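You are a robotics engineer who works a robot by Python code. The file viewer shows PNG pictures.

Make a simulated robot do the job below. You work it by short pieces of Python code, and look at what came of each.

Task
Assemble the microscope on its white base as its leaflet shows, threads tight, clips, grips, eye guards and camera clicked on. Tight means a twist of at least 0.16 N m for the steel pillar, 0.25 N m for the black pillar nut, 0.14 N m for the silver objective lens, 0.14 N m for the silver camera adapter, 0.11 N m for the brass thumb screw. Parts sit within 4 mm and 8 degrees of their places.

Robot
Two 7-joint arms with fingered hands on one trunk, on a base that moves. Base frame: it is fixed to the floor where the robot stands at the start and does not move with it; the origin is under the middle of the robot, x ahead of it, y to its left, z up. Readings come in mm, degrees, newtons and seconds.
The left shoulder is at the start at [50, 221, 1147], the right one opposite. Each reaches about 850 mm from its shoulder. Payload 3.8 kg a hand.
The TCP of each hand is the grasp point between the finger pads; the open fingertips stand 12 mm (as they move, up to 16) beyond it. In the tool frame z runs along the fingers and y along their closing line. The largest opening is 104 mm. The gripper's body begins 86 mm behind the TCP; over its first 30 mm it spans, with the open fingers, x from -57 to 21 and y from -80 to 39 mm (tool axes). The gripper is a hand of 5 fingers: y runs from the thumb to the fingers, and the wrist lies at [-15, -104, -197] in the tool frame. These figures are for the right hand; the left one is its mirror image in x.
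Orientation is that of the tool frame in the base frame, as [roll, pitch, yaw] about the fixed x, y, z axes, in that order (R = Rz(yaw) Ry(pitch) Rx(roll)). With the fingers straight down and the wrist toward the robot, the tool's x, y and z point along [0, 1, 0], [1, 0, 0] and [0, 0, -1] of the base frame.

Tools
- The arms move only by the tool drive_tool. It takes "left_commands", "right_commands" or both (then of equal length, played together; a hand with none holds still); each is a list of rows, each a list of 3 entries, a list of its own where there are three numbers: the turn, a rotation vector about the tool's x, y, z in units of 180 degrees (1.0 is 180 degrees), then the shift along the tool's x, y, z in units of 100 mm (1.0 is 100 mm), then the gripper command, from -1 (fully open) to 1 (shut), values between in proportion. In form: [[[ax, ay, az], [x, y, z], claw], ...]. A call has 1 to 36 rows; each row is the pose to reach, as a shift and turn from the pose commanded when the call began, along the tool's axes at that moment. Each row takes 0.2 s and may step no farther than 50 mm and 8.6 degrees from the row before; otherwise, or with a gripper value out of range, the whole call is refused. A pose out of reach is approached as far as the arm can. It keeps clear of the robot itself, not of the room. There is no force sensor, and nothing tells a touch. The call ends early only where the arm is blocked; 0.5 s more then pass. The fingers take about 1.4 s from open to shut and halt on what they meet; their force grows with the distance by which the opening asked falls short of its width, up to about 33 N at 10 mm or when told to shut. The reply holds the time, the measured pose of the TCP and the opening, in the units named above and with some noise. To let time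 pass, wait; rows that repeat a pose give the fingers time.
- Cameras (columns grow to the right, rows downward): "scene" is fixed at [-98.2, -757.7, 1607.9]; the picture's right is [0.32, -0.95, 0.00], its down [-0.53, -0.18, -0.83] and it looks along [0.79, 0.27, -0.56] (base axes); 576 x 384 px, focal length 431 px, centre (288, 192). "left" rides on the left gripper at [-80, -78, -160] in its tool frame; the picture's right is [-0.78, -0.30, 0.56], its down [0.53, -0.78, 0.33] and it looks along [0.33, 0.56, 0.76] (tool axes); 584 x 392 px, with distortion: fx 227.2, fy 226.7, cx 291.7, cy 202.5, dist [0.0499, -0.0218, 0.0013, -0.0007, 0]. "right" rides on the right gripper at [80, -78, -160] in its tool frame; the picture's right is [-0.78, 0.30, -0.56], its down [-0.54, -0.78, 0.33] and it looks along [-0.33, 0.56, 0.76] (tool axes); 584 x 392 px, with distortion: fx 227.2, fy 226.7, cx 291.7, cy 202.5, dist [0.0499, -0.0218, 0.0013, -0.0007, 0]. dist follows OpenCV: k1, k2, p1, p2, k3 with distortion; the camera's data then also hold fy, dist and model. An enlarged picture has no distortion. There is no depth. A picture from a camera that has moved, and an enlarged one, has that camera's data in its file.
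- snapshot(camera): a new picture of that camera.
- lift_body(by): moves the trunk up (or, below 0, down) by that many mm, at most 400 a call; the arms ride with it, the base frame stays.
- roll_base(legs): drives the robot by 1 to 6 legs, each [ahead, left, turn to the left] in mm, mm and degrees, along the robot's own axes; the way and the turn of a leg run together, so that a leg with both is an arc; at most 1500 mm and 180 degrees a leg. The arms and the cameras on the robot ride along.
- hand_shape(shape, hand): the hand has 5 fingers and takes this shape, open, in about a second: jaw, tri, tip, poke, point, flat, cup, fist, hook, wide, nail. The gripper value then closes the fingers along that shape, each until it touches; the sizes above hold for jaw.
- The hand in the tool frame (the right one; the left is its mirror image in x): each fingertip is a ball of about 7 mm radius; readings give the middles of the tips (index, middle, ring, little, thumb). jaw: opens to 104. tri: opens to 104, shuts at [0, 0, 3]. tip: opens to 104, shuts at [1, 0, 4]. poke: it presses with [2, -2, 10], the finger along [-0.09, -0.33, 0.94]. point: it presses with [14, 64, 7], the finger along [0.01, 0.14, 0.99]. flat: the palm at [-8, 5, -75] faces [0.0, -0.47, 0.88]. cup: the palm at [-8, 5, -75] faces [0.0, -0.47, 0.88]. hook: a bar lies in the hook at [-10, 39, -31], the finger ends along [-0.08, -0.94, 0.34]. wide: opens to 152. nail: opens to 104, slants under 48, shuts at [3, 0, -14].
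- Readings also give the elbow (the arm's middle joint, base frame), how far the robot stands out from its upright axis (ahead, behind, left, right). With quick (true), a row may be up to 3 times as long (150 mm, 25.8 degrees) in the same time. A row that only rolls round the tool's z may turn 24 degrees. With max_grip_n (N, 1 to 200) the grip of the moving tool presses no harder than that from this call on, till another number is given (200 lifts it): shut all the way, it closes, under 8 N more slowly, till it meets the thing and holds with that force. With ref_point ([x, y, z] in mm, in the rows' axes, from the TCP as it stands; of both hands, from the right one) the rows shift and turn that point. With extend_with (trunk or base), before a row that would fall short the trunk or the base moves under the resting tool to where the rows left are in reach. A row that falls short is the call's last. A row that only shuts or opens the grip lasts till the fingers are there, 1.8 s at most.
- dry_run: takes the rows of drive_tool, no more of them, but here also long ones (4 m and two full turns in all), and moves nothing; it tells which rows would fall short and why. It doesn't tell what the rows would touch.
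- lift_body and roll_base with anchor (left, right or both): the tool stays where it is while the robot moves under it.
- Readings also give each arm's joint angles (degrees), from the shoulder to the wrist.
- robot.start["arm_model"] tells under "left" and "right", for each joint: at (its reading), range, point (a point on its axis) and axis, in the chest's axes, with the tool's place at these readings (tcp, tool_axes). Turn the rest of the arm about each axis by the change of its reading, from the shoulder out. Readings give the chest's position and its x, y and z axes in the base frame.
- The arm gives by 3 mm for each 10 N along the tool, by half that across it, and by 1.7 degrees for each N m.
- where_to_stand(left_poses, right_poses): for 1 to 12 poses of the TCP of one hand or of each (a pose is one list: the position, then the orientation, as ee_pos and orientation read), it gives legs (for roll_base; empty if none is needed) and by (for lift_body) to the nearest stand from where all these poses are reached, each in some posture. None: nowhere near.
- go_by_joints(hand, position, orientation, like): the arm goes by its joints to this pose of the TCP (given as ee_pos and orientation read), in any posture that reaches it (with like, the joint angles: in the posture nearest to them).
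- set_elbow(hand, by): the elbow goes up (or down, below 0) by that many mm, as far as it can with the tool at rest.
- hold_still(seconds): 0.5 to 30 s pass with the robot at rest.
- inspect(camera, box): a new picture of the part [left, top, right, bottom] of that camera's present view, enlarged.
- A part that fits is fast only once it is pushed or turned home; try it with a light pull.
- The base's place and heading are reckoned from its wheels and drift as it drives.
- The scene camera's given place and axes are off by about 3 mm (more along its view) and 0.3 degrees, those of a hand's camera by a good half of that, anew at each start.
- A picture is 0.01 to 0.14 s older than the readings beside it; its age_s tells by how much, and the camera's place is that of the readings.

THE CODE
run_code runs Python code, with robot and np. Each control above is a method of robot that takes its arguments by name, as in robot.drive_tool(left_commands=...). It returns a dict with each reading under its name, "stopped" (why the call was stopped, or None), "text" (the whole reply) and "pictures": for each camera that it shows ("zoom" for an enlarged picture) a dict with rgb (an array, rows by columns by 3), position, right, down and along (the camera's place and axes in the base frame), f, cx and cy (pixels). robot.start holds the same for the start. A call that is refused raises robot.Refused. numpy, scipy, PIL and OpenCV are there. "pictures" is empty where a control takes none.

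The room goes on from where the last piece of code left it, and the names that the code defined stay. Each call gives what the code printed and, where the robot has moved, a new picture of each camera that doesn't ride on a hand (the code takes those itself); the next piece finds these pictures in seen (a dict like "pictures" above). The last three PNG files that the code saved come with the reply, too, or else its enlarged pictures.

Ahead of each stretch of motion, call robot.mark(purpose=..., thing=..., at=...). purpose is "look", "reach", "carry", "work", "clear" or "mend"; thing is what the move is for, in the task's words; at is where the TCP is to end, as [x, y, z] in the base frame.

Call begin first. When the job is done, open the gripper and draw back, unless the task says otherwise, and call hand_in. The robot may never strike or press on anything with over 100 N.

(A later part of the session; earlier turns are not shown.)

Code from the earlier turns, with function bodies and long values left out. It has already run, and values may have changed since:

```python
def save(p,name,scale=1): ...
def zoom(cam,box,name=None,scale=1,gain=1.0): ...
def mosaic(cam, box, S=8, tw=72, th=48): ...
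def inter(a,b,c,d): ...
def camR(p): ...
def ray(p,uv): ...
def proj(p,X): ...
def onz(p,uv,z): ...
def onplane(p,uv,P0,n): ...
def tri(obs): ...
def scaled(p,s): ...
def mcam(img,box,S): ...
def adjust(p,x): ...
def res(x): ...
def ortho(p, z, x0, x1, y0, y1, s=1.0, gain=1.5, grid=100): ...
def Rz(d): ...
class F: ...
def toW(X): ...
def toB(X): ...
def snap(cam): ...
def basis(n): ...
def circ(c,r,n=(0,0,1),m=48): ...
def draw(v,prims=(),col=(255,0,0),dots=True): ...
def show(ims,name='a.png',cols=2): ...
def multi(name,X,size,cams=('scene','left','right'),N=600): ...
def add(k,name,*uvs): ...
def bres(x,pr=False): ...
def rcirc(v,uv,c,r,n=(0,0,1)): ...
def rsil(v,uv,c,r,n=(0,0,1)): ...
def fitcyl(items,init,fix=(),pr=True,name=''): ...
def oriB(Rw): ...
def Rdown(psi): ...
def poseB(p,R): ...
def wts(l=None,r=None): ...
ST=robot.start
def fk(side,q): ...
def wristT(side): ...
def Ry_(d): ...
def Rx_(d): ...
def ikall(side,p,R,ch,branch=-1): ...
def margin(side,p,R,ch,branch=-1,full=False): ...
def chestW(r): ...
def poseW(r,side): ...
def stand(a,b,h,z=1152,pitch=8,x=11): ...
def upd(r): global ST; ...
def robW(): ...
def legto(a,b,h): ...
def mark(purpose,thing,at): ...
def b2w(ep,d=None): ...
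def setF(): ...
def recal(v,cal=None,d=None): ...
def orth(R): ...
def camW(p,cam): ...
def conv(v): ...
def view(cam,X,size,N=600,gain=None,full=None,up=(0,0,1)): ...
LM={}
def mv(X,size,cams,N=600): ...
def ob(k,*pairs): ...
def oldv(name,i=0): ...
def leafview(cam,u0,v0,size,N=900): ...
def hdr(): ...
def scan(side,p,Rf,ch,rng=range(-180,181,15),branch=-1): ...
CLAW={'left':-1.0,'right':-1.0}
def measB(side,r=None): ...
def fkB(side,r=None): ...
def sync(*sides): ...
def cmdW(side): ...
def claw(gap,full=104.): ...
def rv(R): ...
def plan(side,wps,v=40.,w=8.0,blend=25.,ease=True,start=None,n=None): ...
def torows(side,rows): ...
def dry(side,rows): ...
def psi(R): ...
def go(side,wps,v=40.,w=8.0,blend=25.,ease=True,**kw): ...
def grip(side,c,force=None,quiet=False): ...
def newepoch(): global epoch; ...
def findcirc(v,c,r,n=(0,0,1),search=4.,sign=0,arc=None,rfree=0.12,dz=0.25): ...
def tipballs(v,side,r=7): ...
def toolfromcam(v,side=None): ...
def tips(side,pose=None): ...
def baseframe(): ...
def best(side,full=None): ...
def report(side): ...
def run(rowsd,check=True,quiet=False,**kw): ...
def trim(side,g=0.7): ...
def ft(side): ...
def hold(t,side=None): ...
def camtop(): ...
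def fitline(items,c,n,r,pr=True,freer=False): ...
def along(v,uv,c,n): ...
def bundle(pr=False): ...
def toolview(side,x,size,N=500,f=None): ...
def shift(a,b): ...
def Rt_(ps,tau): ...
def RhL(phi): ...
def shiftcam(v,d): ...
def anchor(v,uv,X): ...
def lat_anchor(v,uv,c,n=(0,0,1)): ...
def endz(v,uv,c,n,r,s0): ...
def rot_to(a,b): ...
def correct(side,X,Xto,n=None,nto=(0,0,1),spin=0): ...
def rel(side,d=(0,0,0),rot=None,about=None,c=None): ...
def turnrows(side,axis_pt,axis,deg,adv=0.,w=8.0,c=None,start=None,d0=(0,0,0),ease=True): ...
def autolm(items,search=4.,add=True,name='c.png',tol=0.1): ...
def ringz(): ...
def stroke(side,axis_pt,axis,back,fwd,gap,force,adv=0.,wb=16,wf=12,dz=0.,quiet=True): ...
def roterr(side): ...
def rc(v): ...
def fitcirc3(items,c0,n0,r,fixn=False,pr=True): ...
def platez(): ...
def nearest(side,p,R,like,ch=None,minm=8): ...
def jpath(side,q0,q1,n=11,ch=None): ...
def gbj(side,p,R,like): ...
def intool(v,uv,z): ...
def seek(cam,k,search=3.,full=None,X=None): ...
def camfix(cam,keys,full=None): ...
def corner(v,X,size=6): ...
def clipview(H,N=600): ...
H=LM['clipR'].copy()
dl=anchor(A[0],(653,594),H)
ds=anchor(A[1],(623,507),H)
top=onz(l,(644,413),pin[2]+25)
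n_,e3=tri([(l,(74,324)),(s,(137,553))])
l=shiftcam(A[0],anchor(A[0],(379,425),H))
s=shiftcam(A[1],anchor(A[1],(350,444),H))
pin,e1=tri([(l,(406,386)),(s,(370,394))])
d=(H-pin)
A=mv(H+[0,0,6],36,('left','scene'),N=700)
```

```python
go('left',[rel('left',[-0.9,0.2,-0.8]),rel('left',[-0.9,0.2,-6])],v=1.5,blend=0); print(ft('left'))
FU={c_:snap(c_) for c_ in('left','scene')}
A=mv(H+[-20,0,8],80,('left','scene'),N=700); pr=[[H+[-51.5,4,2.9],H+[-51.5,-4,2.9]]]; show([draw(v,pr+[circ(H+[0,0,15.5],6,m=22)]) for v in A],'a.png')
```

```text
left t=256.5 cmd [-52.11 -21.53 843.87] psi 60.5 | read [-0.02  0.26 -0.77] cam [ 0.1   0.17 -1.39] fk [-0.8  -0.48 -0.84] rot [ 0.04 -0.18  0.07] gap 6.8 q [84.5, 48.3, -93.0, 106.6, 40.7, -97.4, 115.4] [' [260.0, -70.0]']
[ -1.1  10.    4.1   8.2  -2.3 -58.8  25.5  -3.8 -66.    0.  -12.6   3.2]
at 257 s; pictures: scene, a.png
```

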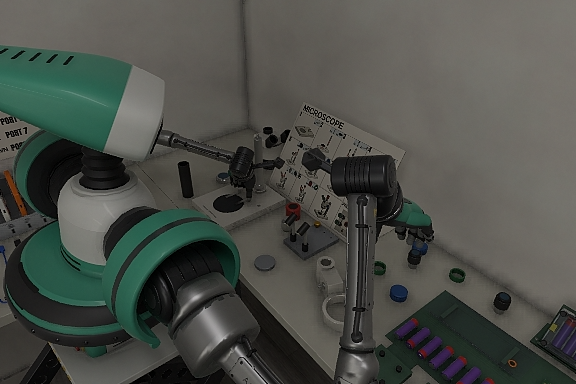

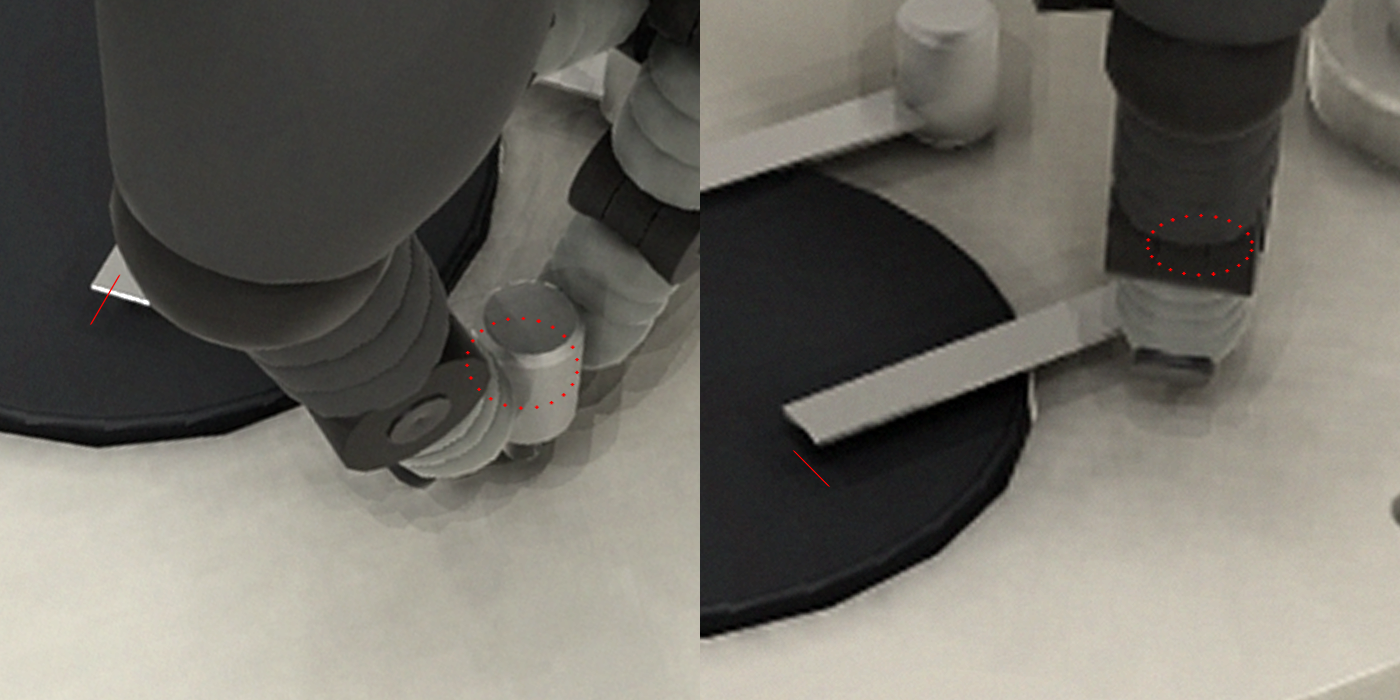

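```python
go('left',[rel('left',[0,0,-8.0])],v=1.5,max_grip_n=14); print(ft('left'))
c1=clipview(H); l1=toolview('left',[0,0,5],50,N=600)
go('left',[rel('left',[0,0,6])],v=1.5,max_grip_n=8); print(ft('left'))
c2=clipview(H); l2=toolview('left',[0,0,5],50,N=600)
show([draw(c1,pr),l1,draw(c2,pr),l2],'a.png')
```

```text
left t=258.1 cmd [-52.11 -21.53 835.87] psi 60.5 | read [-0.32 -0.54  1.13] cam [-0.98 -0.68  0.6 ] fk [-0.42 -0.07  0.85] rot [ 0.09 -0.34  0.12] gap 6.7 q [83.7, 48.1, -93.2, 106.3, 40.0, -97.0, 115.9] [' [260.0, -70.0]']
[ -1.1  10.    4.1   8.2  -2.3 -58.8  25.5  -3.8 -66.   -0.9 -10.8   2.3]
left t=259.4 cmd [-52.11 -21.53 841.87] psi 60.5 | read [ 0.09  0.46 -1.17] cam [-0.93 -0.42 -0.63] fk [-0.01  1.5   0.35] rot [ 0.07 -0.24  0.12] gap 6.4 q [84.1, 48.2, -92.8, 106.5, 40.4, -97.5, 115.5] [' [260.0, -70.0]']
[ -1.1  10.    4.1   8.2  -2.3 -58.8  25.5  -3.8 -66.   -0.5 -11.7   3.5]
at 259 s; pictures: scene, a.png
```

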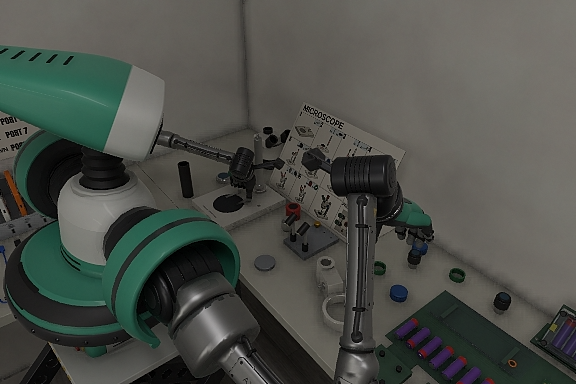

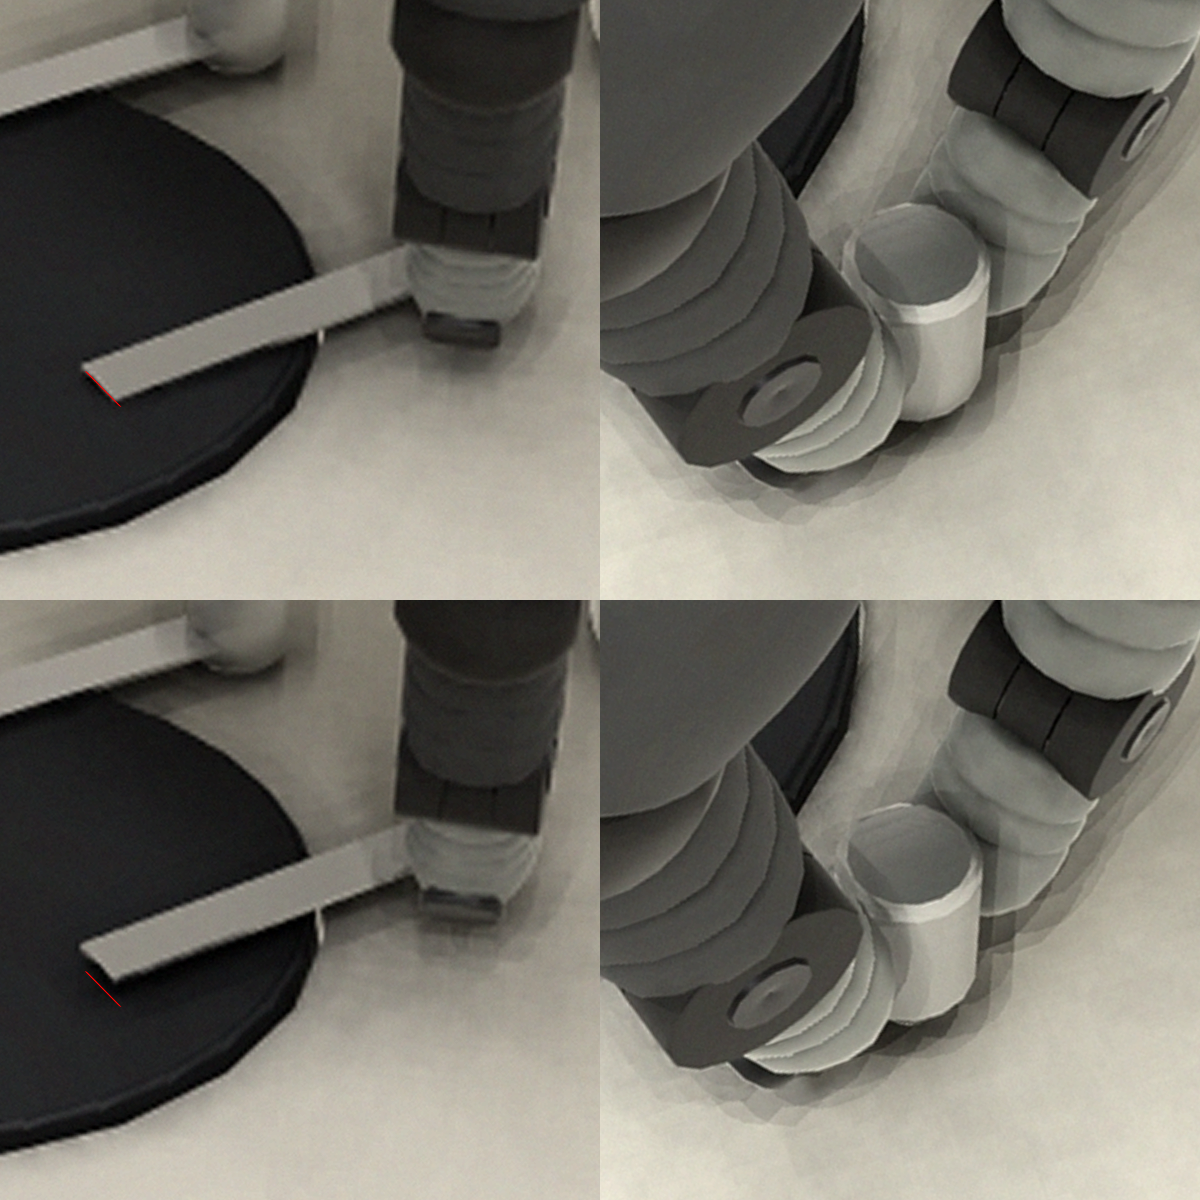

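```python
go('left',[rel('left',[0,0,-4.5])],v=2.5,quiet=True)
grip('left',claw(20),quiet=True)
p0=cmdW('left')[0]; top=np.array([H[0]-0.3,H[1]+0.8,0])
go('left',[(top+[0,0,858],None,claw(18))],v=10,quiet=True)
k0=view('scene',H+[0,0,8],36,N=500)
grip('left',1,8)
go('left',[(top+[0,0,848],None)],v=2.5); k1=view('scene',H+[0,0,8],36,N=500)
go('left',[(top+[0,0,843.5],None)],v=1.5); k2=view('scene',H+[0,0,8],36,N=500); print(ft('left'))
kl=view('scene',LM['clipL']+[0,0,8],36,N=500)
show([draw(k0,[circ(H,6,m=22)]),draw(k1,[circ(H,6,m=22)]),draw(k2,[circ(H,6,m=22)]),draw(kl,[circ(LM['clipL'],6,m=22)]),toolview('left',[0,0,12],50,N=500)],'a.png',3)
```

```text
left t=264.0 cmd [-51.48 -23.69 858.  ] psi 60.5 | read [-0.12 -1.44 -2.5 ] cam [-0.66 -1.25 -1.12] fk [ 0.8  -1.14 -0.9 ] rot [ 0.07 -0.19  0.12] gap 0.0 q [87.1, 48.2, -93.4, 107.5, 42.7, -98.7, 115.3] [' [260.0, -70.0]']
left t=265.7 cmd [-51.48 -23.69 848.  ] psi 60.5 | read [-0.01  0.56  0.5 ] cam [0.   1.07 1.53] fk [-0.57  1.17  2.65] rot [ 0.19 -0.39  0.08] gap 0.0 q [86.3, 48.3, -93.6, 107.1, 41.8, -98.0, 115.6] [' [260.0, -70.0]']
left t=266.9 cmd [-51.48 -23.69 843.5 ] psi 60.5 | read [0.91 1.17 5.3 ] cam [ 0.16 -0.55  6.12] fk [0.16 0.03 6.48] rot [ 0.19 -0.76  0.16] gap 0.0 q [86.1, 48.1, -93.6, 107.0, 41.4, -97.9, 115.9] [' [260.0, -70.0]']
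[ -1.8   2.9   3.8   9.4  -4.2 -53.6  25.   -6.  -61.3   0.9  -6.7   4.1]
at 267 s; pictures: scene, a.png
```

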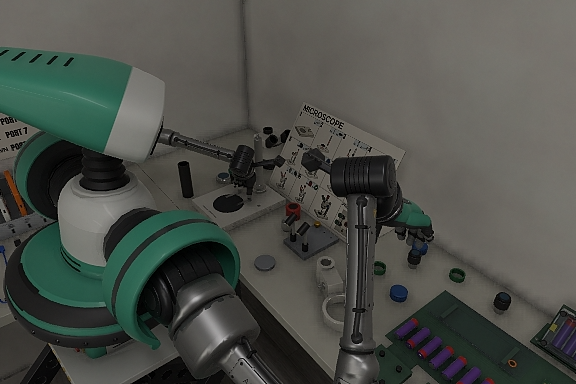

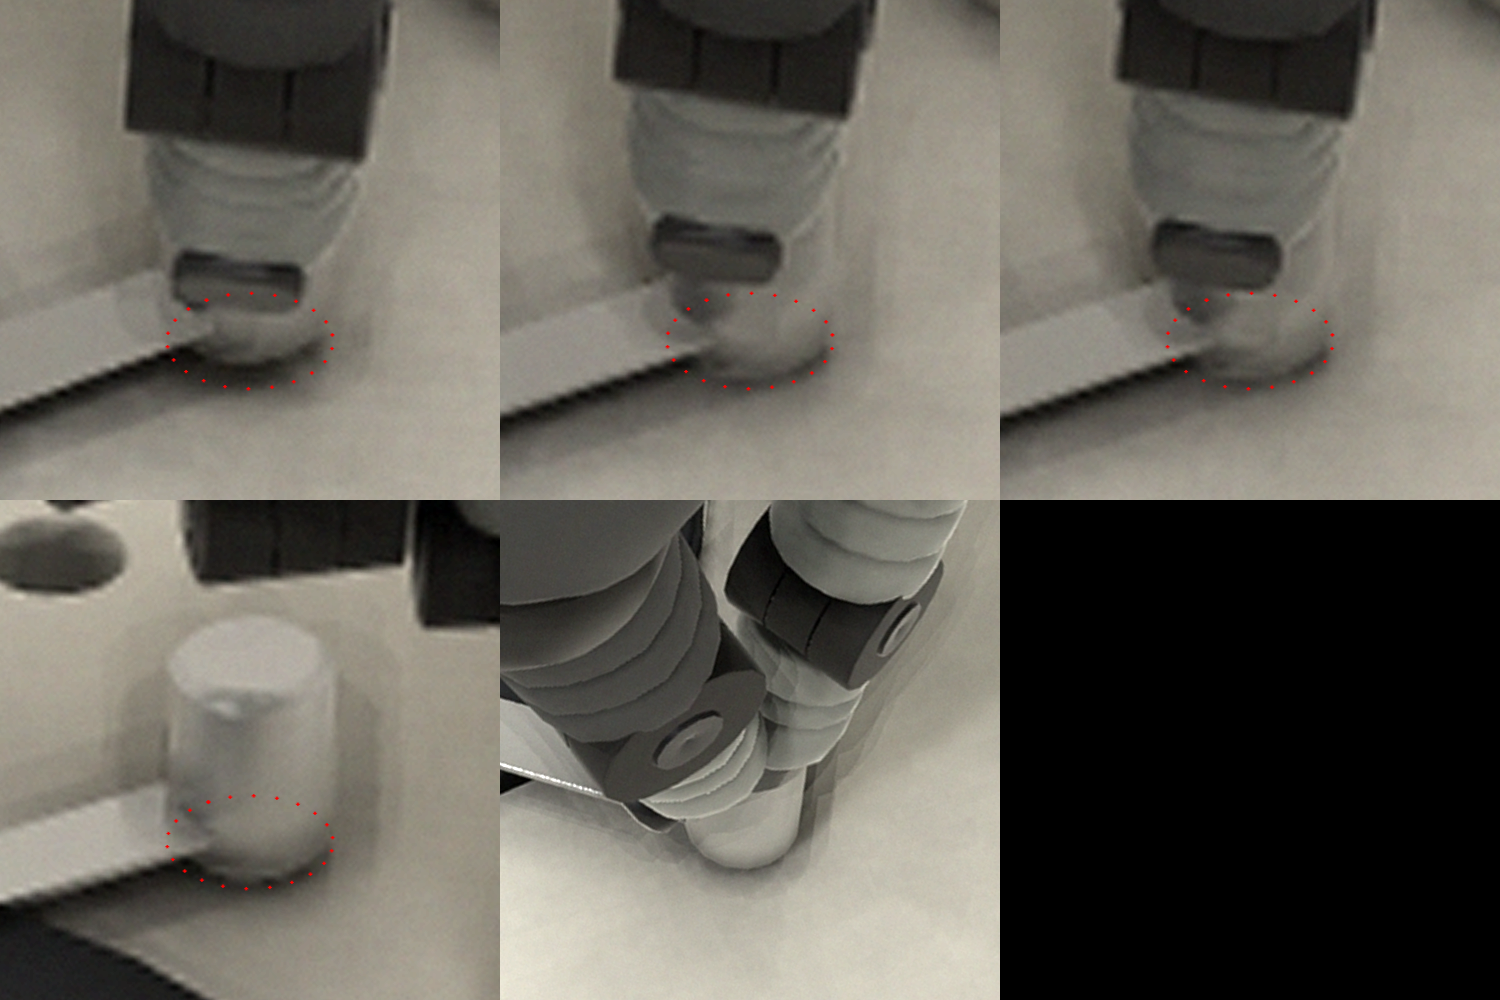

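```python
go('left',[(top+[0,0,854],None)],v=8,quiet=True)
grip('left',claw(20),quiet=True)
go('left',[(top+[0,0,840.5],None)],v=8,quiet=True)
grip('left',1,6)
c1=clipview(H); l1=toolview('left',[0,0,5],50,N=600)
go('left',[rel('left',[0,0,4])],v=1.5); print(ft('left'))
c2=clipview(H); l2=toolview('left',[0,0,5],50,N=600)
show([draw(c1,pr),l1,draw(c2,pr),l2],'a.png')
```

```text
left t=272.1 cmd [-51.48 -23.69 840.5 ] psi 60.5 | read [-1.01 -0.47 -0.9 ] cam [-1.27 -0.2  -1.64] fk [-1.21  0.5  -1.71] rot [ 0.12 -0.23  0.05] gap 9.8 q [85.0, 47.9, -93.7, 106.7, 40.9, -97.6, 116.1] [' [260.0, -70.0]']
left t=273.3 cmd [-51.48 -23.69 844.5 ] psi 60.5 | read [ 0.27 -0.22 -3.7 ] cam [ 0.03  0.13 -2.81] fk [ 0.26 -0.05 -2.68] rot [ 0.12 -0.2   0.13] gap 8.7 q [85.2, 48.0, -93.5, 106.8, 41.1, -97.7, 115.9] [' [260.0, -70.0]']
[ -1.   13.5   3.5   8.   -1.7 -58.6  24.6  -4.4 -65.1   0.1 -10.1   2.6]
at 273 s; pictures: scene, a.png
```

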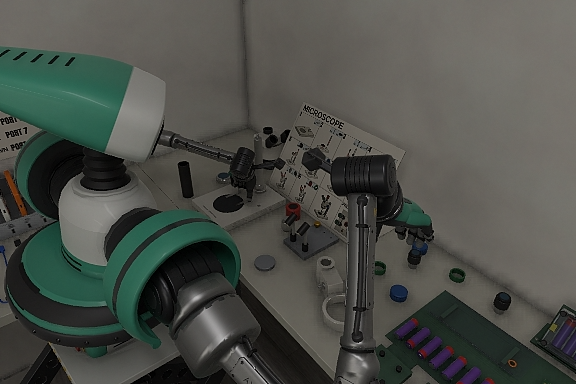

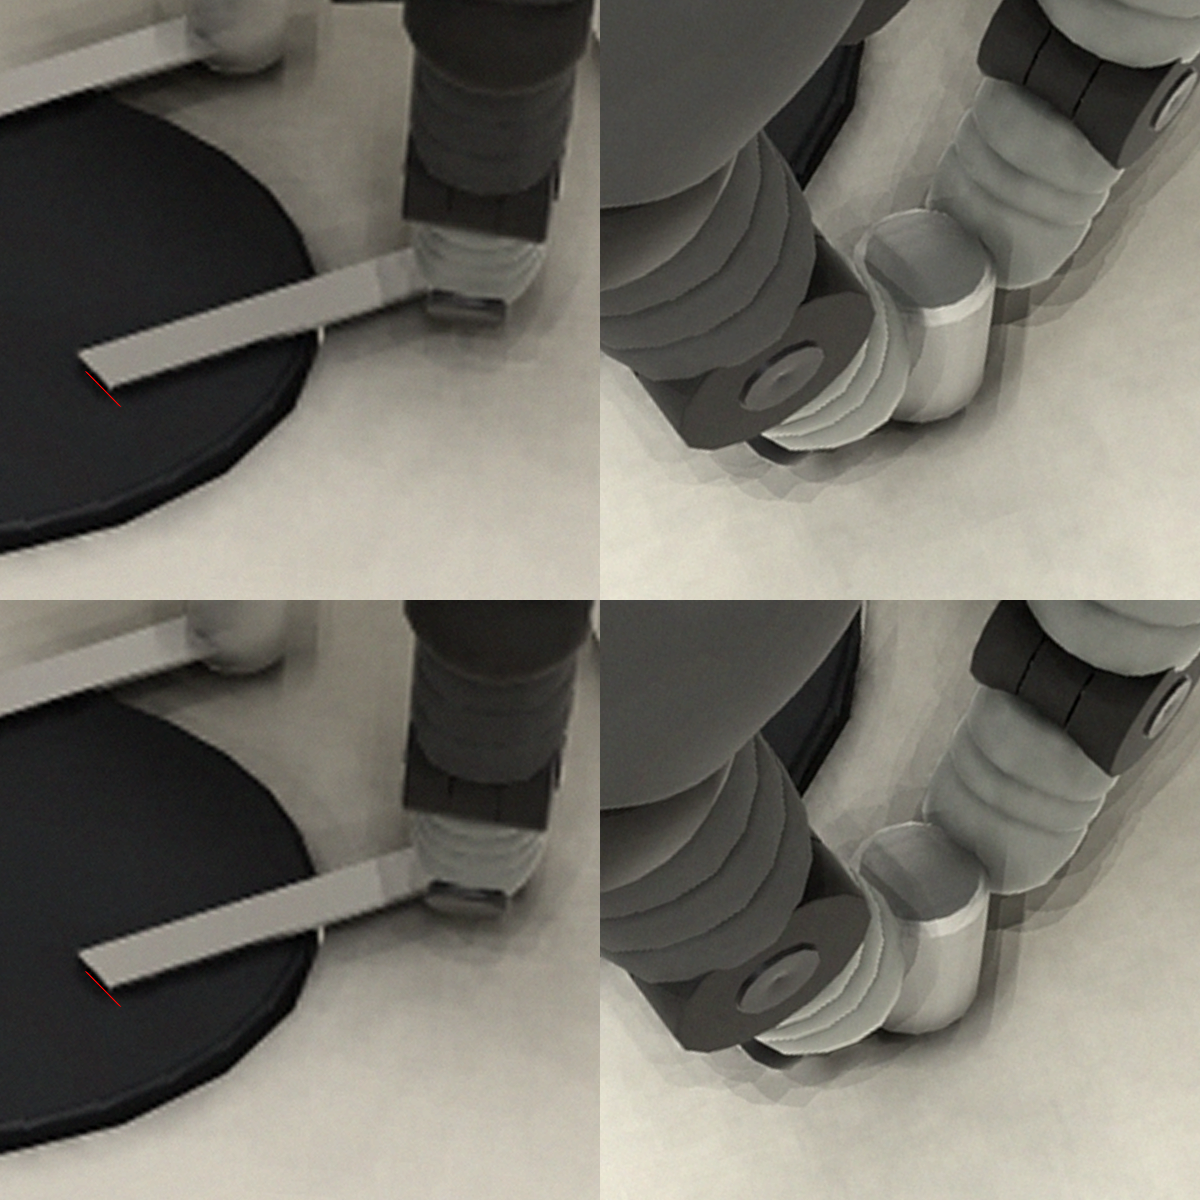

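```python
ch=chestW(ST); hdr()
for n_,p_ in [('lamp1',[-58,-249,896]),('lamp2',[-58,-300,896]),('L',[-51,66,906]),('R',[-50,-58,906])]: print('%-22s'%n_,scan('left',p_,lambda t:Rt_(t,-37),ch))
mark('clear','stage clip',[-75,-50,930])
grip('left',claw(24),quiet=True)
L1=np.array([-57.5,-248.7,895.5]); RL=Rt_(-90,-37)
go('left',[rel('left',[-3,0,25]),([-95,-75,945],Rdown(35))],v=[15,30],blend=15)
mark('reach','lamp',L1)
r=upd(robot.hand_shape(shape='tri',hand='left')); CLAW['left']=-1.
rows=plan('left',[([-115,-170,985],Rt_(-35,-15),claw(60)),(L1-RL[:,2]*62,RL,claw(36)),(L1-RL[:,2]*36,RL,claw(34))],v=[30,30,14],blend=20); print(dry('left',rows)[:100])
run({'left':rows}); print('elbow',toW(ST['left_elbow']))
FU={c_:snap(c_) for c_ in('left','right','scene')}
A=mv([-60,-262,885],110,('left','right','scene'),N=650); show(A,'a.png',3)
```

```text
-18 -17 -15 -14 -12 -11 -90 -75 -60 -45 -30 -15   0  15  30  45  60  75  90  10  12  13  15  16  18
lamp1                   12  25  38  48  41  32  26  22  22  24  29  27  24  19  13   8   3   .   .   .   .   .   .   .  12
lamp2                   15  29  41  50  42  34  28  26  26  30  30  25  18  12   6   1   .   .   .   .   .   .   .   .  15
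L                        .   .   5  19  32  43  46  37  29  24  22  23  27  27  21  17  15  12   7   9   .   .   .   .   .
R                        2   8  21  33  43  41  32  25  19  17  18  22  28  22  19  15  13   9   4   .   .   .   .   .   2
left t=276.8 cmd [-95. -75. 945.] psi 35.0 | read [-0.58 -1.93 -2.3 ] cam [-0.78 -2.79 -2.45] fk [-1.29 -1.63 -0.54] rot [ 0.27 -0.29 -0.08] gap 22.6 q [93.1, 56.6, -86.4, 125.9, 50.4, -96.0, 95.8] [' [250.0, -100.0]']
every row is in reach
left fingertips at the last pose, as now bent (base frame): [[734.0, -504.0, 9
left t=282.2 cmd [ -79.17 -248.7   924.25] psi -90.0 | read [-0.84  1.29  0.25] cam [-2.48 -0.57 -0.64] fk [-0.98  0.27  1.19] rot [-0.07 -0.13 -0.14] gap 35.2 q [96.1, 52.1, -98.0, 123.5, 63.6, -34.8, -25.3] [' [230.0, -170.0]']
elbow [-343.45  141.35 1134.9 ]
at 282 s; pictures: scene, a.png
```

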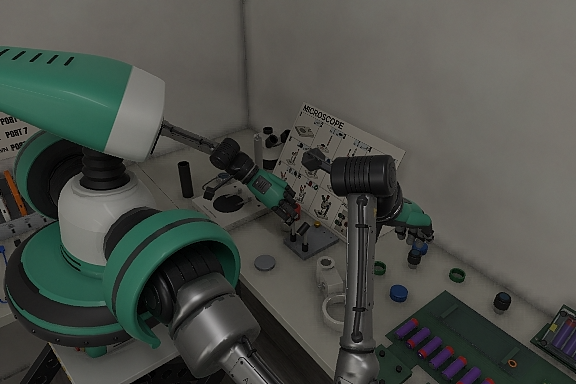

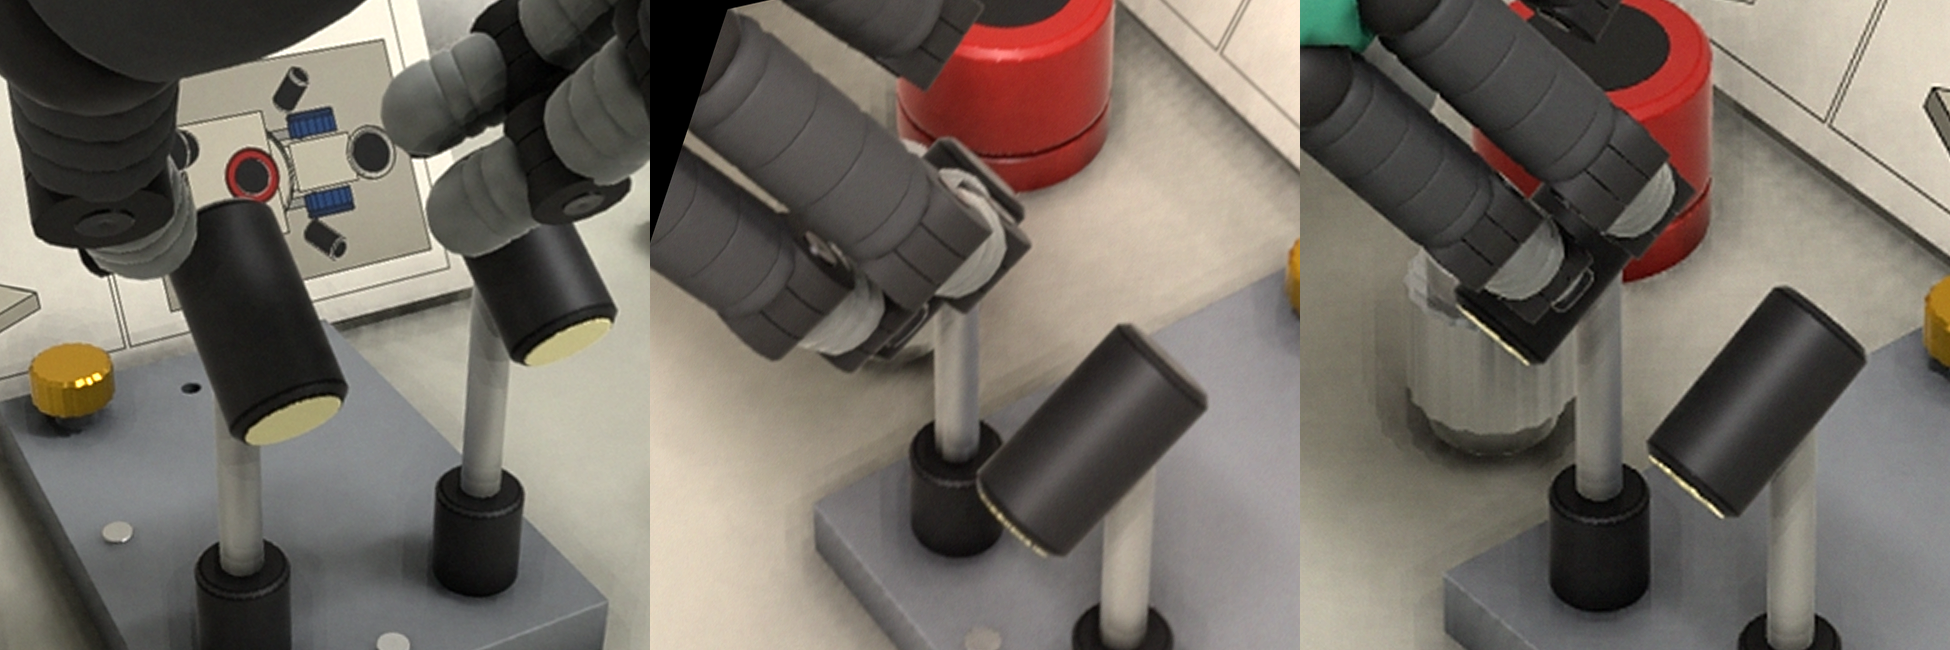

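```python
l,r_,s=A
# lamp 2 (fully seen) gives the model; lamp 1 is its copy
c2,n2,rr=fitline([(l,(468,258)),(l,(511,354)),(l,(575,230)),(l,(614,306)),(r_,(330,472)),(r_,(464,331)),(r_,(413,552)),(r_,(555,406)),(s,(350,438)),(s,(476,290)),(s,(437,512)),(s,(564,362))],[-61,-300,893],[.8,0,.6],10.5,freer=True)
f2=along(l,(568,342),c2,n2); t2=along(s,(524,318),c2,n2); print(c2+n2*f2,c2+n2*t2,t2-f2)
st2=fitcyl([(l,(433,530),None,'R'),(l,(521,530),None,'R'),(l,(465,450),None,'r'),(l,(503,450),None,'r'),(r_,(455,560),None,'r'),(r_,(501,560),None,'r'),(s,(469,560),None,'r'),(s,(514,560),None,'r'),(l,(475,597),'zb','R'),(l,(480,489),'zt',None)],dict(a=-50,b=-300,R=9,r=4,zb=815,zt=835),name='stem2')
st1=fitcyl([(l,(195,600),None,'R'),(l,(291,600),None,'R'),(l,(218,500),None,'r'),(l,(261,500),None,'r'),(r_,(285,400),None,'r'),(r_,(330,400),None,'r'),(s,(277,400),None,'r'),(s,(322,400),None,'r'),(s,(299,611),'zb','R'),(s,(249,550),None,'R'),(s,(350,550),None,'R'),(l,(243,567),'zt',None)],dict(a=-50,b=-249,R=9,r=4,zb=815,zt=835),name='stem1')
F1=onplane(l,(293,420),[0,st1['b'],0],[0,1,0]); print('face1',F1)
```

```text
line [ -61.44 -299.32  893.59] [ 0.82 -0.01  0.57] 9.42 res [-0.    0.2  -0.02  0.18 -0.28 -0.05  0.02  0.02  0.14 -0.01 -0.15 -0.06]
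[ -78.62 -299.02  881.54] [ -47.78 -299.56  903.18] 37.67861994899022
stem2 {'a': -54.4, 'b': -300.0, 'R': 9.0, 'r': 3.8, 'zb': 812.9, 'zt': 833.6} rms 0.13
stem1 {'a': -54.1, 'b': -247.6, 'R': 9.0, 'r': 4.0, 'zb': 816.1, 'zt': 833.1} rms 0.09
face1 [ -77.24 -247.61  880.54]
at 282 s; pictures: none, as the robot has not moved
```

```python
print(trim('left',0.7)); RL=Rt_(-90,-35)
L1=np.array([-60.2,-247.8,894.4])-RL[:,2]*2.0
go('left',[(L1,RL,claw(31))],v=10)
grip('left',1,10); print(ft('left'))
H=LM['lampL'].copy()
mark('carry','lamp',H+[0,0,80])
go('left',[(L1+[0,0,24],None)],v=6); print(ft('left'))
FU={c_:snap(c_) for c_ in('left','right','scene')}
A=mv([-58,-248,875],120,('left','right','scene'),N=650); show(A,'a.png',3)
```

```text
[-1.    0.23  0.18]
left t=283.7 cmd [ -61.35 -247.8   896.04] psi -90.0 | read [ 0.84 -0.94 -2.64] cam [ 0.23 -1.22 -3.05] fk [ 0.76 -0.85 -1.71] rot [ 0.18  0.13 -0.03] gap 32.1 q [93.7, 48.5, -99.4, 116.6, 66.6, -32.5, -29.6] [' [220.0, -180.0]']
left t=285.2 cmd [ -61.35 -247.8   896.04] psi -90.0 | read [ 1.22 -1.16 -2.44] cam [ 0.54 -1.43 -2.84] fk [ 1.22 -1.19 -1.85] rot [ 0.16  0.12 -0.02] gap 13.7 q [93.7, 48.4, -99.4, 116.5, 66.6, -32.5, -29.5] [' [220.0, -180.0]']
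[ -9.4  12.2   3.5   8.2  13.2   4.2  24.4  -7.4 -60.2   0.3 -16.2   2.2]
left t=286.9 cmd [ -61.35 -247.8   920.04] psi -90.0 | read [1.06 0.17 0.06] cam [ 0.81 -1.32 -0.7 ] fk [ 0.97 -0.6   0.33] rot [ 0.19  0.16 -0.01] gap 12.2 q [96.2, 49.2, -97.7, 117.7, 70.8, -34.8, -31.1] [' [200.0, -170.0]']
[ -9.4  12.4   4.    8.2  13.2   4.2  24.8  -4.  -66.3   0.3 -16.2   2.2]
at 287 s; pictures: scene, a.png
```

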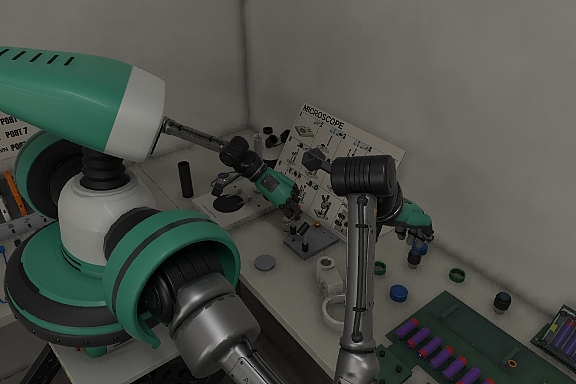

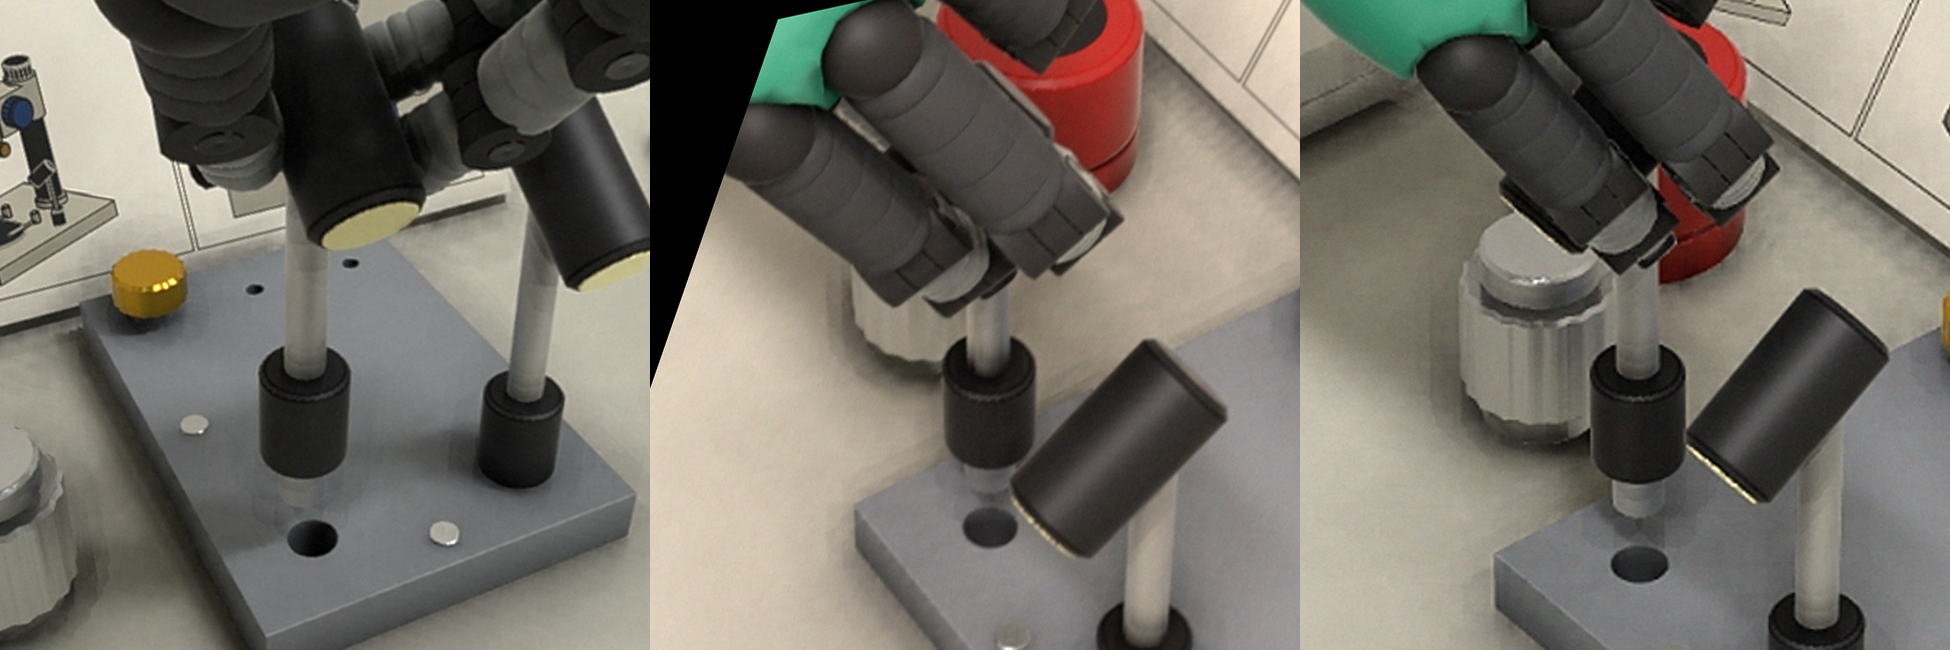

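```python
l,r_,s=A
pin=tri([(l,(299,492)),(r_,(339,478)),(s,(337,504))]); print(pin); pin=pin[0]
pT,RT=correct('left',pin,H+[0,0,5],spin=45.5)
rows=plan('left',[([-66,-238,944],None),([-88,-40,944],Rz(22)@RL),([pT[0]-4,pT[1]-4,944],RT),(pT,RT)],v=[18,32,28,9],blend=22); print(dry('left',rows)[:60])
run({'left':rows}); print(ft('left'),'elbow',toW(ST['left_elbow']))
FU={c_:snap(c_) for c_ in('left','scene')}
A=mv(H+[0,0,45],120,('left','scene'),N=900); show(A,'a.png')
```

```text
(array([ -52.6 , -245.29,  827.21]), array([1.15, 1.11, 0.26]))
every row is in reach
left fingertips at the last pose, as n
left t=290.4 cmd [-49.63  64.11 923.  ] psi -44.5 | read [-0.77  0.54 -1.2 ] cam [-0.1  -0.25  0.01] fk [0.96 2.22 0.02] rot [-0.07  0.01  0.08] gap 12.7 q [92.2, 83.0, -93.7, 118.1, 57.0, -38.5, -11.5] [' [190.0, -120.0]']
[ -8.4  12.8   5.4   9.   13.3   3.9  24.8  -4.  -66.3  -0.6 -16.2   2.7] elbow [-490.14  200.55 1140.1 ]
at 290 s; pictures: scene, a.png
```

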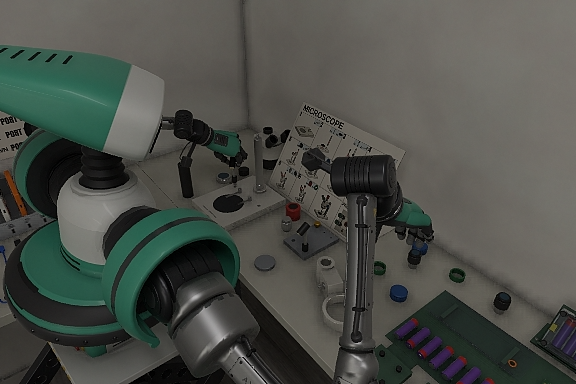

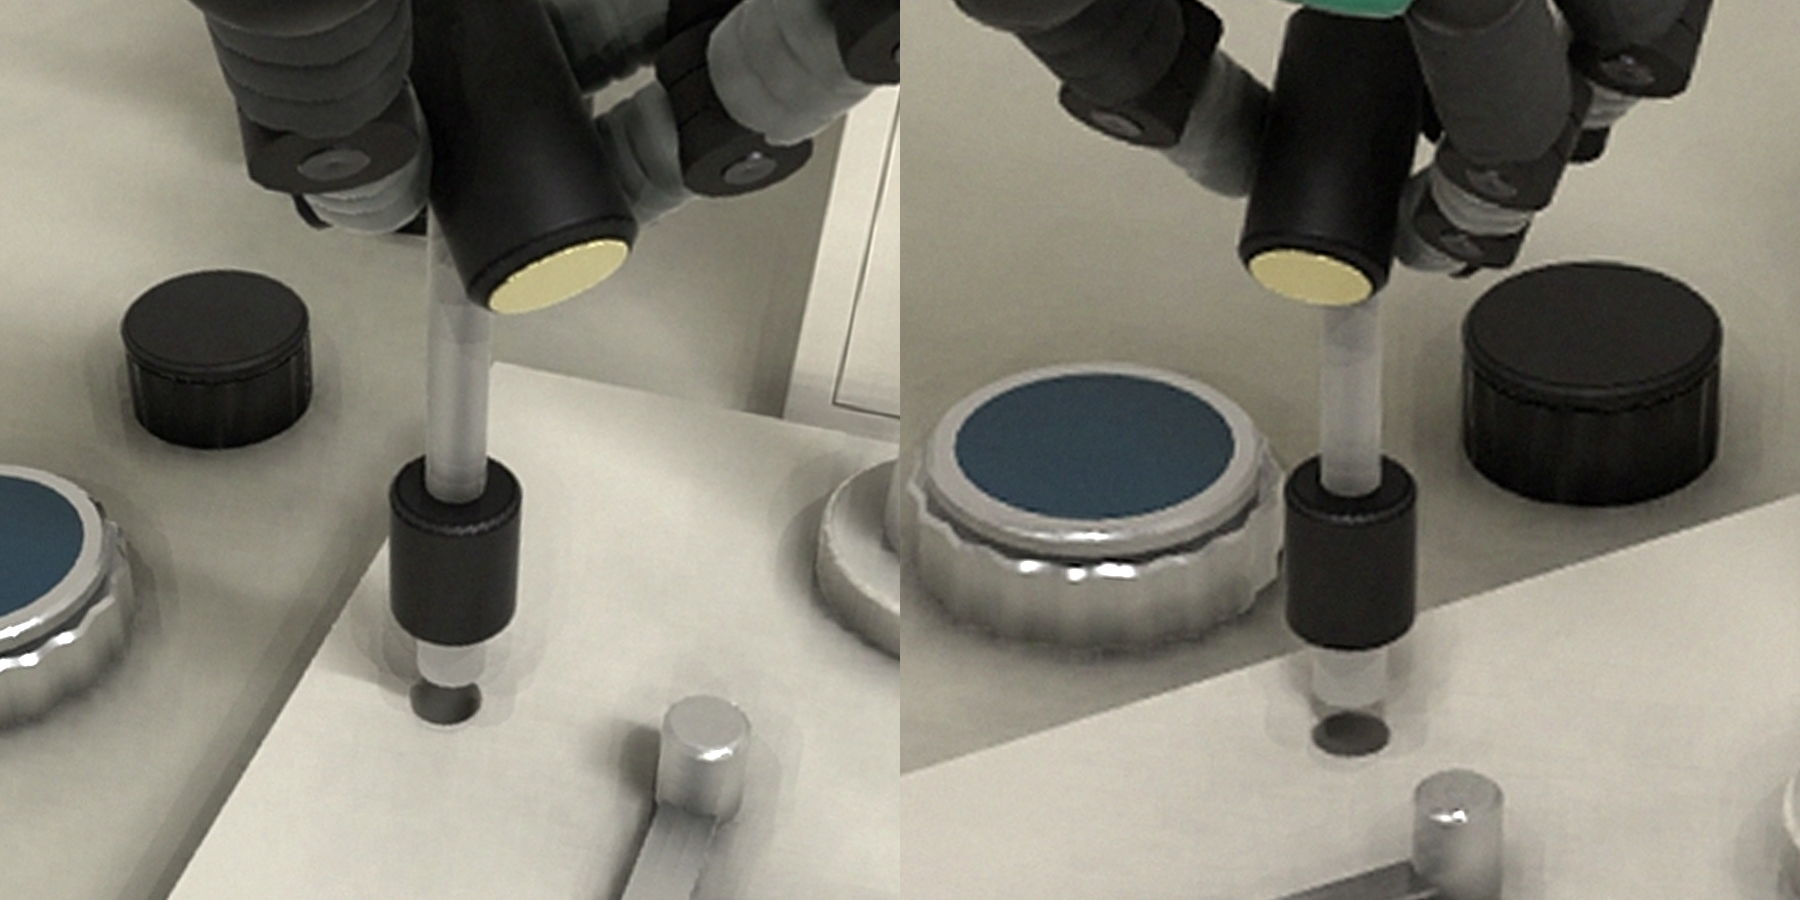

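```python
print('hole by scene',onz(A[1],(450,734),H[2])-H); H=onz(A[1],(450,734),H[2]); LM['lampL']=H.copy()
l=shiftcam(A[0],anchor(A[0],(446,701),H)); s=A[1]
it=[(l,(417,660),None,4.8),(l,(485,660),None,4.8),(l,(389,510),None,9),(l,(522,510),None,9),(l,(391,600),None,9),(l,(517,600),None,9),(l,(427,320),None,4),(l,(490,320),None,4),(s,(412,675),None,4.8),(s,(486,675),None,4.8),(s,(384,510),None,9),(s,(518,510),None,9),(s,(384,605),None,9),(s,(516,605),None,9),(s,(422,325),None,4),(s,(481,325),None,4),(l,(450,686),0,4.6),(s,(449,709),0,4.6),(l,(454,647),10,8.6),(s,(450,651),10,8.6)]
c,n=fitcirc3(it,H+[0,0,5],[0,0,1],4.8)
face=tri([(l,(558,276)),(s,(410,277))]); d=face[0]-(c+n*((face[0]-c)@n)); print(c-H,face,'heading',np.degrees(np.arctan2(d[1],d[0]))%360,np.linalg.norm(d))
```

```text
hole by scene [-0.16 -0.29  0.  ]
circle [-46.38  70.44 834.6 ] [ 0.01 -0.01  1.  ] res [ 0.34 -0.09 -0.12  0.06 -0.22 -0.06 -0.18  0.01  0.21  0.18 -0.06 -0.04 -0.15 -0.12  0.09 -0.3   0.24  1.11 -0.91 -0.5 ]
[-0.92 -1.37  9.44] (array([-62.35,  52.22, 912.7 ]), array([0.41, 0.41])) heading 226.87943288871577 24.017463016474792
at 290 s; pictures: none, as the robot has not moved
```

```python
go('left',[correct('left',c,H+[0,0,2.5],n,spin=-0.7)],v=3,w=1.5)
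FU={c_:snap(c_) for c_ in('left','scene')}
A=mv(H+[0,0,8],40,('left','scene'),N=600); show(A,'a.png')
```

```text
left t=291.4 cmd [-49.28  66.31 916.09] psi -45.2 | read [ 0.55  1.61 -1.29] cam [-1.34  0.2  -1.86] fk [ 0.89  2.56 -0.12] rot [ 0.17 -0.13 -0.02] gap 11.7 q [91.3, 83.3, -94.1, 117.4, 57.2, -36.3, -12.7] [' [190.0, -150.0]']
at 291 s; pictures: scene, a.png
```

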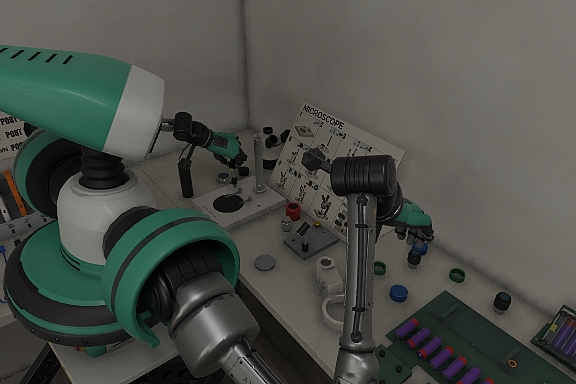

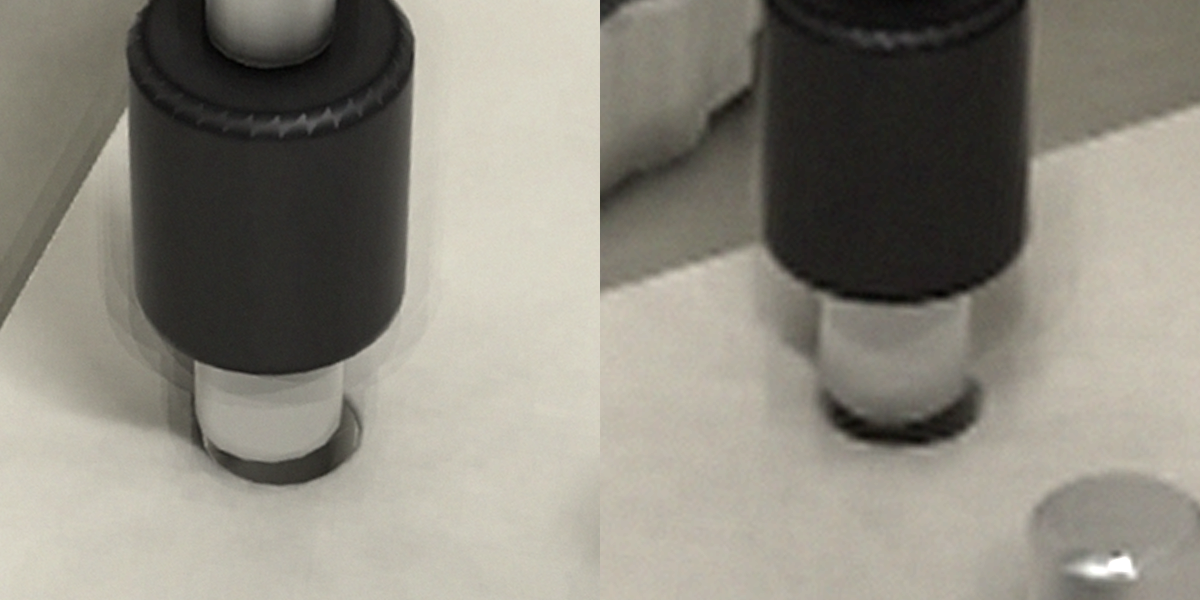

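```python
mark('work','lamp',cmdW('left')[0]-[0,0,13])
go('left',[rel('left',[0.3,-0.5,-1.5]),rel('left',[0.3,-0.5,-8])],v=2,blend=0)
v1=view('scene',H+[0,0,12],50,N=500)
if abs(poseW(ST,'left')[0][2]-cmdW('left')[0][2])<3:
    go('left',[rel('left',[0,0,-7])],v=2)
v2=view('scene',H+[0,0,12],50,N=500); v3=view('left',H+[0,0,12],50,N=500)
show([draw(v,[circ(H,9,m=22)]) for v in(v1,v2,v3)],'a.png',3)
```

```text
left t=293.0 cmd [-48.98  65.81 908.09] psi -45.2 | read [-0.56 -0.46 -2.29] cam [-1.77 -0.1  -0.73] fk [-0.57  1.32 -1.05] rot [ 0.13 -0.15  0.05] gap 11.7 q [90.2, 83.1, -94.5, 117.4, 55.3, -35.3, -11.3] [' [190.0, -150.0]']
left t=294.4 cmd [-48.98  65.81 901.09] psi -45.2 | read [ 0.03 -0.08  1.01] cam [-0.51 -2.72  0.67] fk [-0.46  0.    1.73] rot [ 0.11 -0.23  0.  ] gap 12.3 q [89.6, 82.8, -94.7, 117.3, 53.9, -34.8, -10.2] [' [190.0, -150.0]']
at 294 s; pictures: scene, a.png
```

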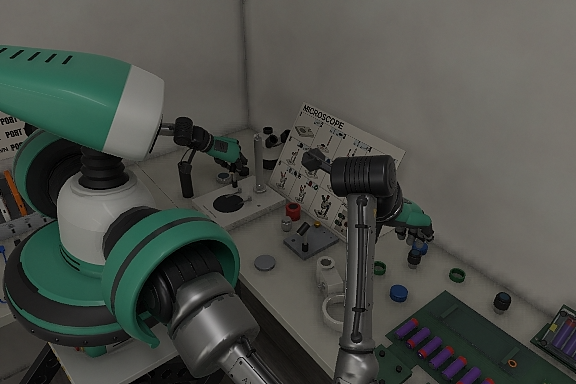

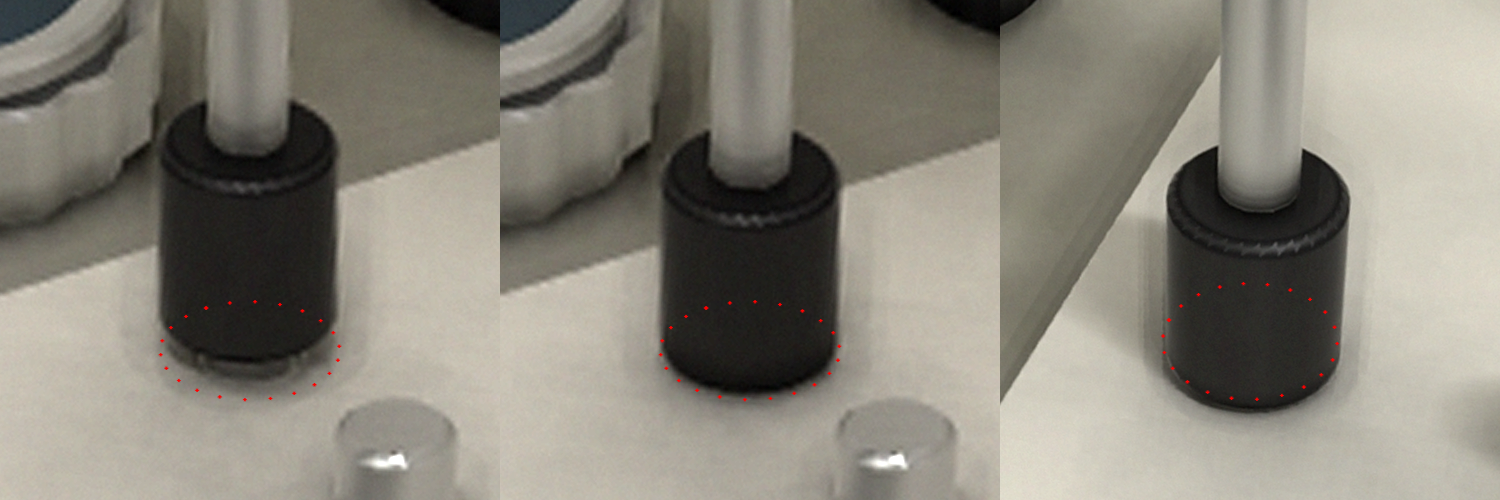

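```python
mark('clear','lamp',cmdW('left')[0]-cmdW('left')[1][:,2]*40)
p,R=cmdW('left'); run({'left':[(p+[0,0,2],R,1.0),(p+[0,0,2],R,claw(34))]},quiet=True)
L2=np.array([-60.4,-299.7,894.4])-RL[:,2]*2.0
rows=plan('left',[(p-R[:,2]*42,R),([-100,-60,962],Rz(20)@RL),([-100,-255,958],RL),(L2-RL[:,2]*30,RL,claw(33))],v=[14,36,36,18],blend=25)
run({'left':rows[:4]},quiet=True); va=view('scene',H+[0,0,50],130,N=700); vb=view('left',H+[0,0,50],130,N=700)
mark('reach','lamp',L2)
run({'left':rows[4:]}); print('elbow',toW(ST['left_elbow']))
FU={c_:snap(c_) for c_ in('left','scene')}
B=mv([-60,-300,880],90,('left','scene'),N=700); show([va,vb]+[draw(v,[circ([-78.6,-299.3,881.5],8,[.82,0,.57],m=22)]) for v in B],'a.png')
```

```text
left t=300.5 cmd [ -78.75 -299.7   920.61] psi -90.0 | read [-0.16  0.78 -0.61] cam [-0.3  -0.08 -0.59] fk [0.24 1.23 0.03] rot [-0.07  0.1   0.25] gap 32.7 q [89.7, 41.9, -91.7, 119.0, 59.2, -41.4, -19.7] [' [200.0, -160.0]']
elbow [-309.99  106.56 1112.8 ]
at 301 s; pictures: scene, a.png
```

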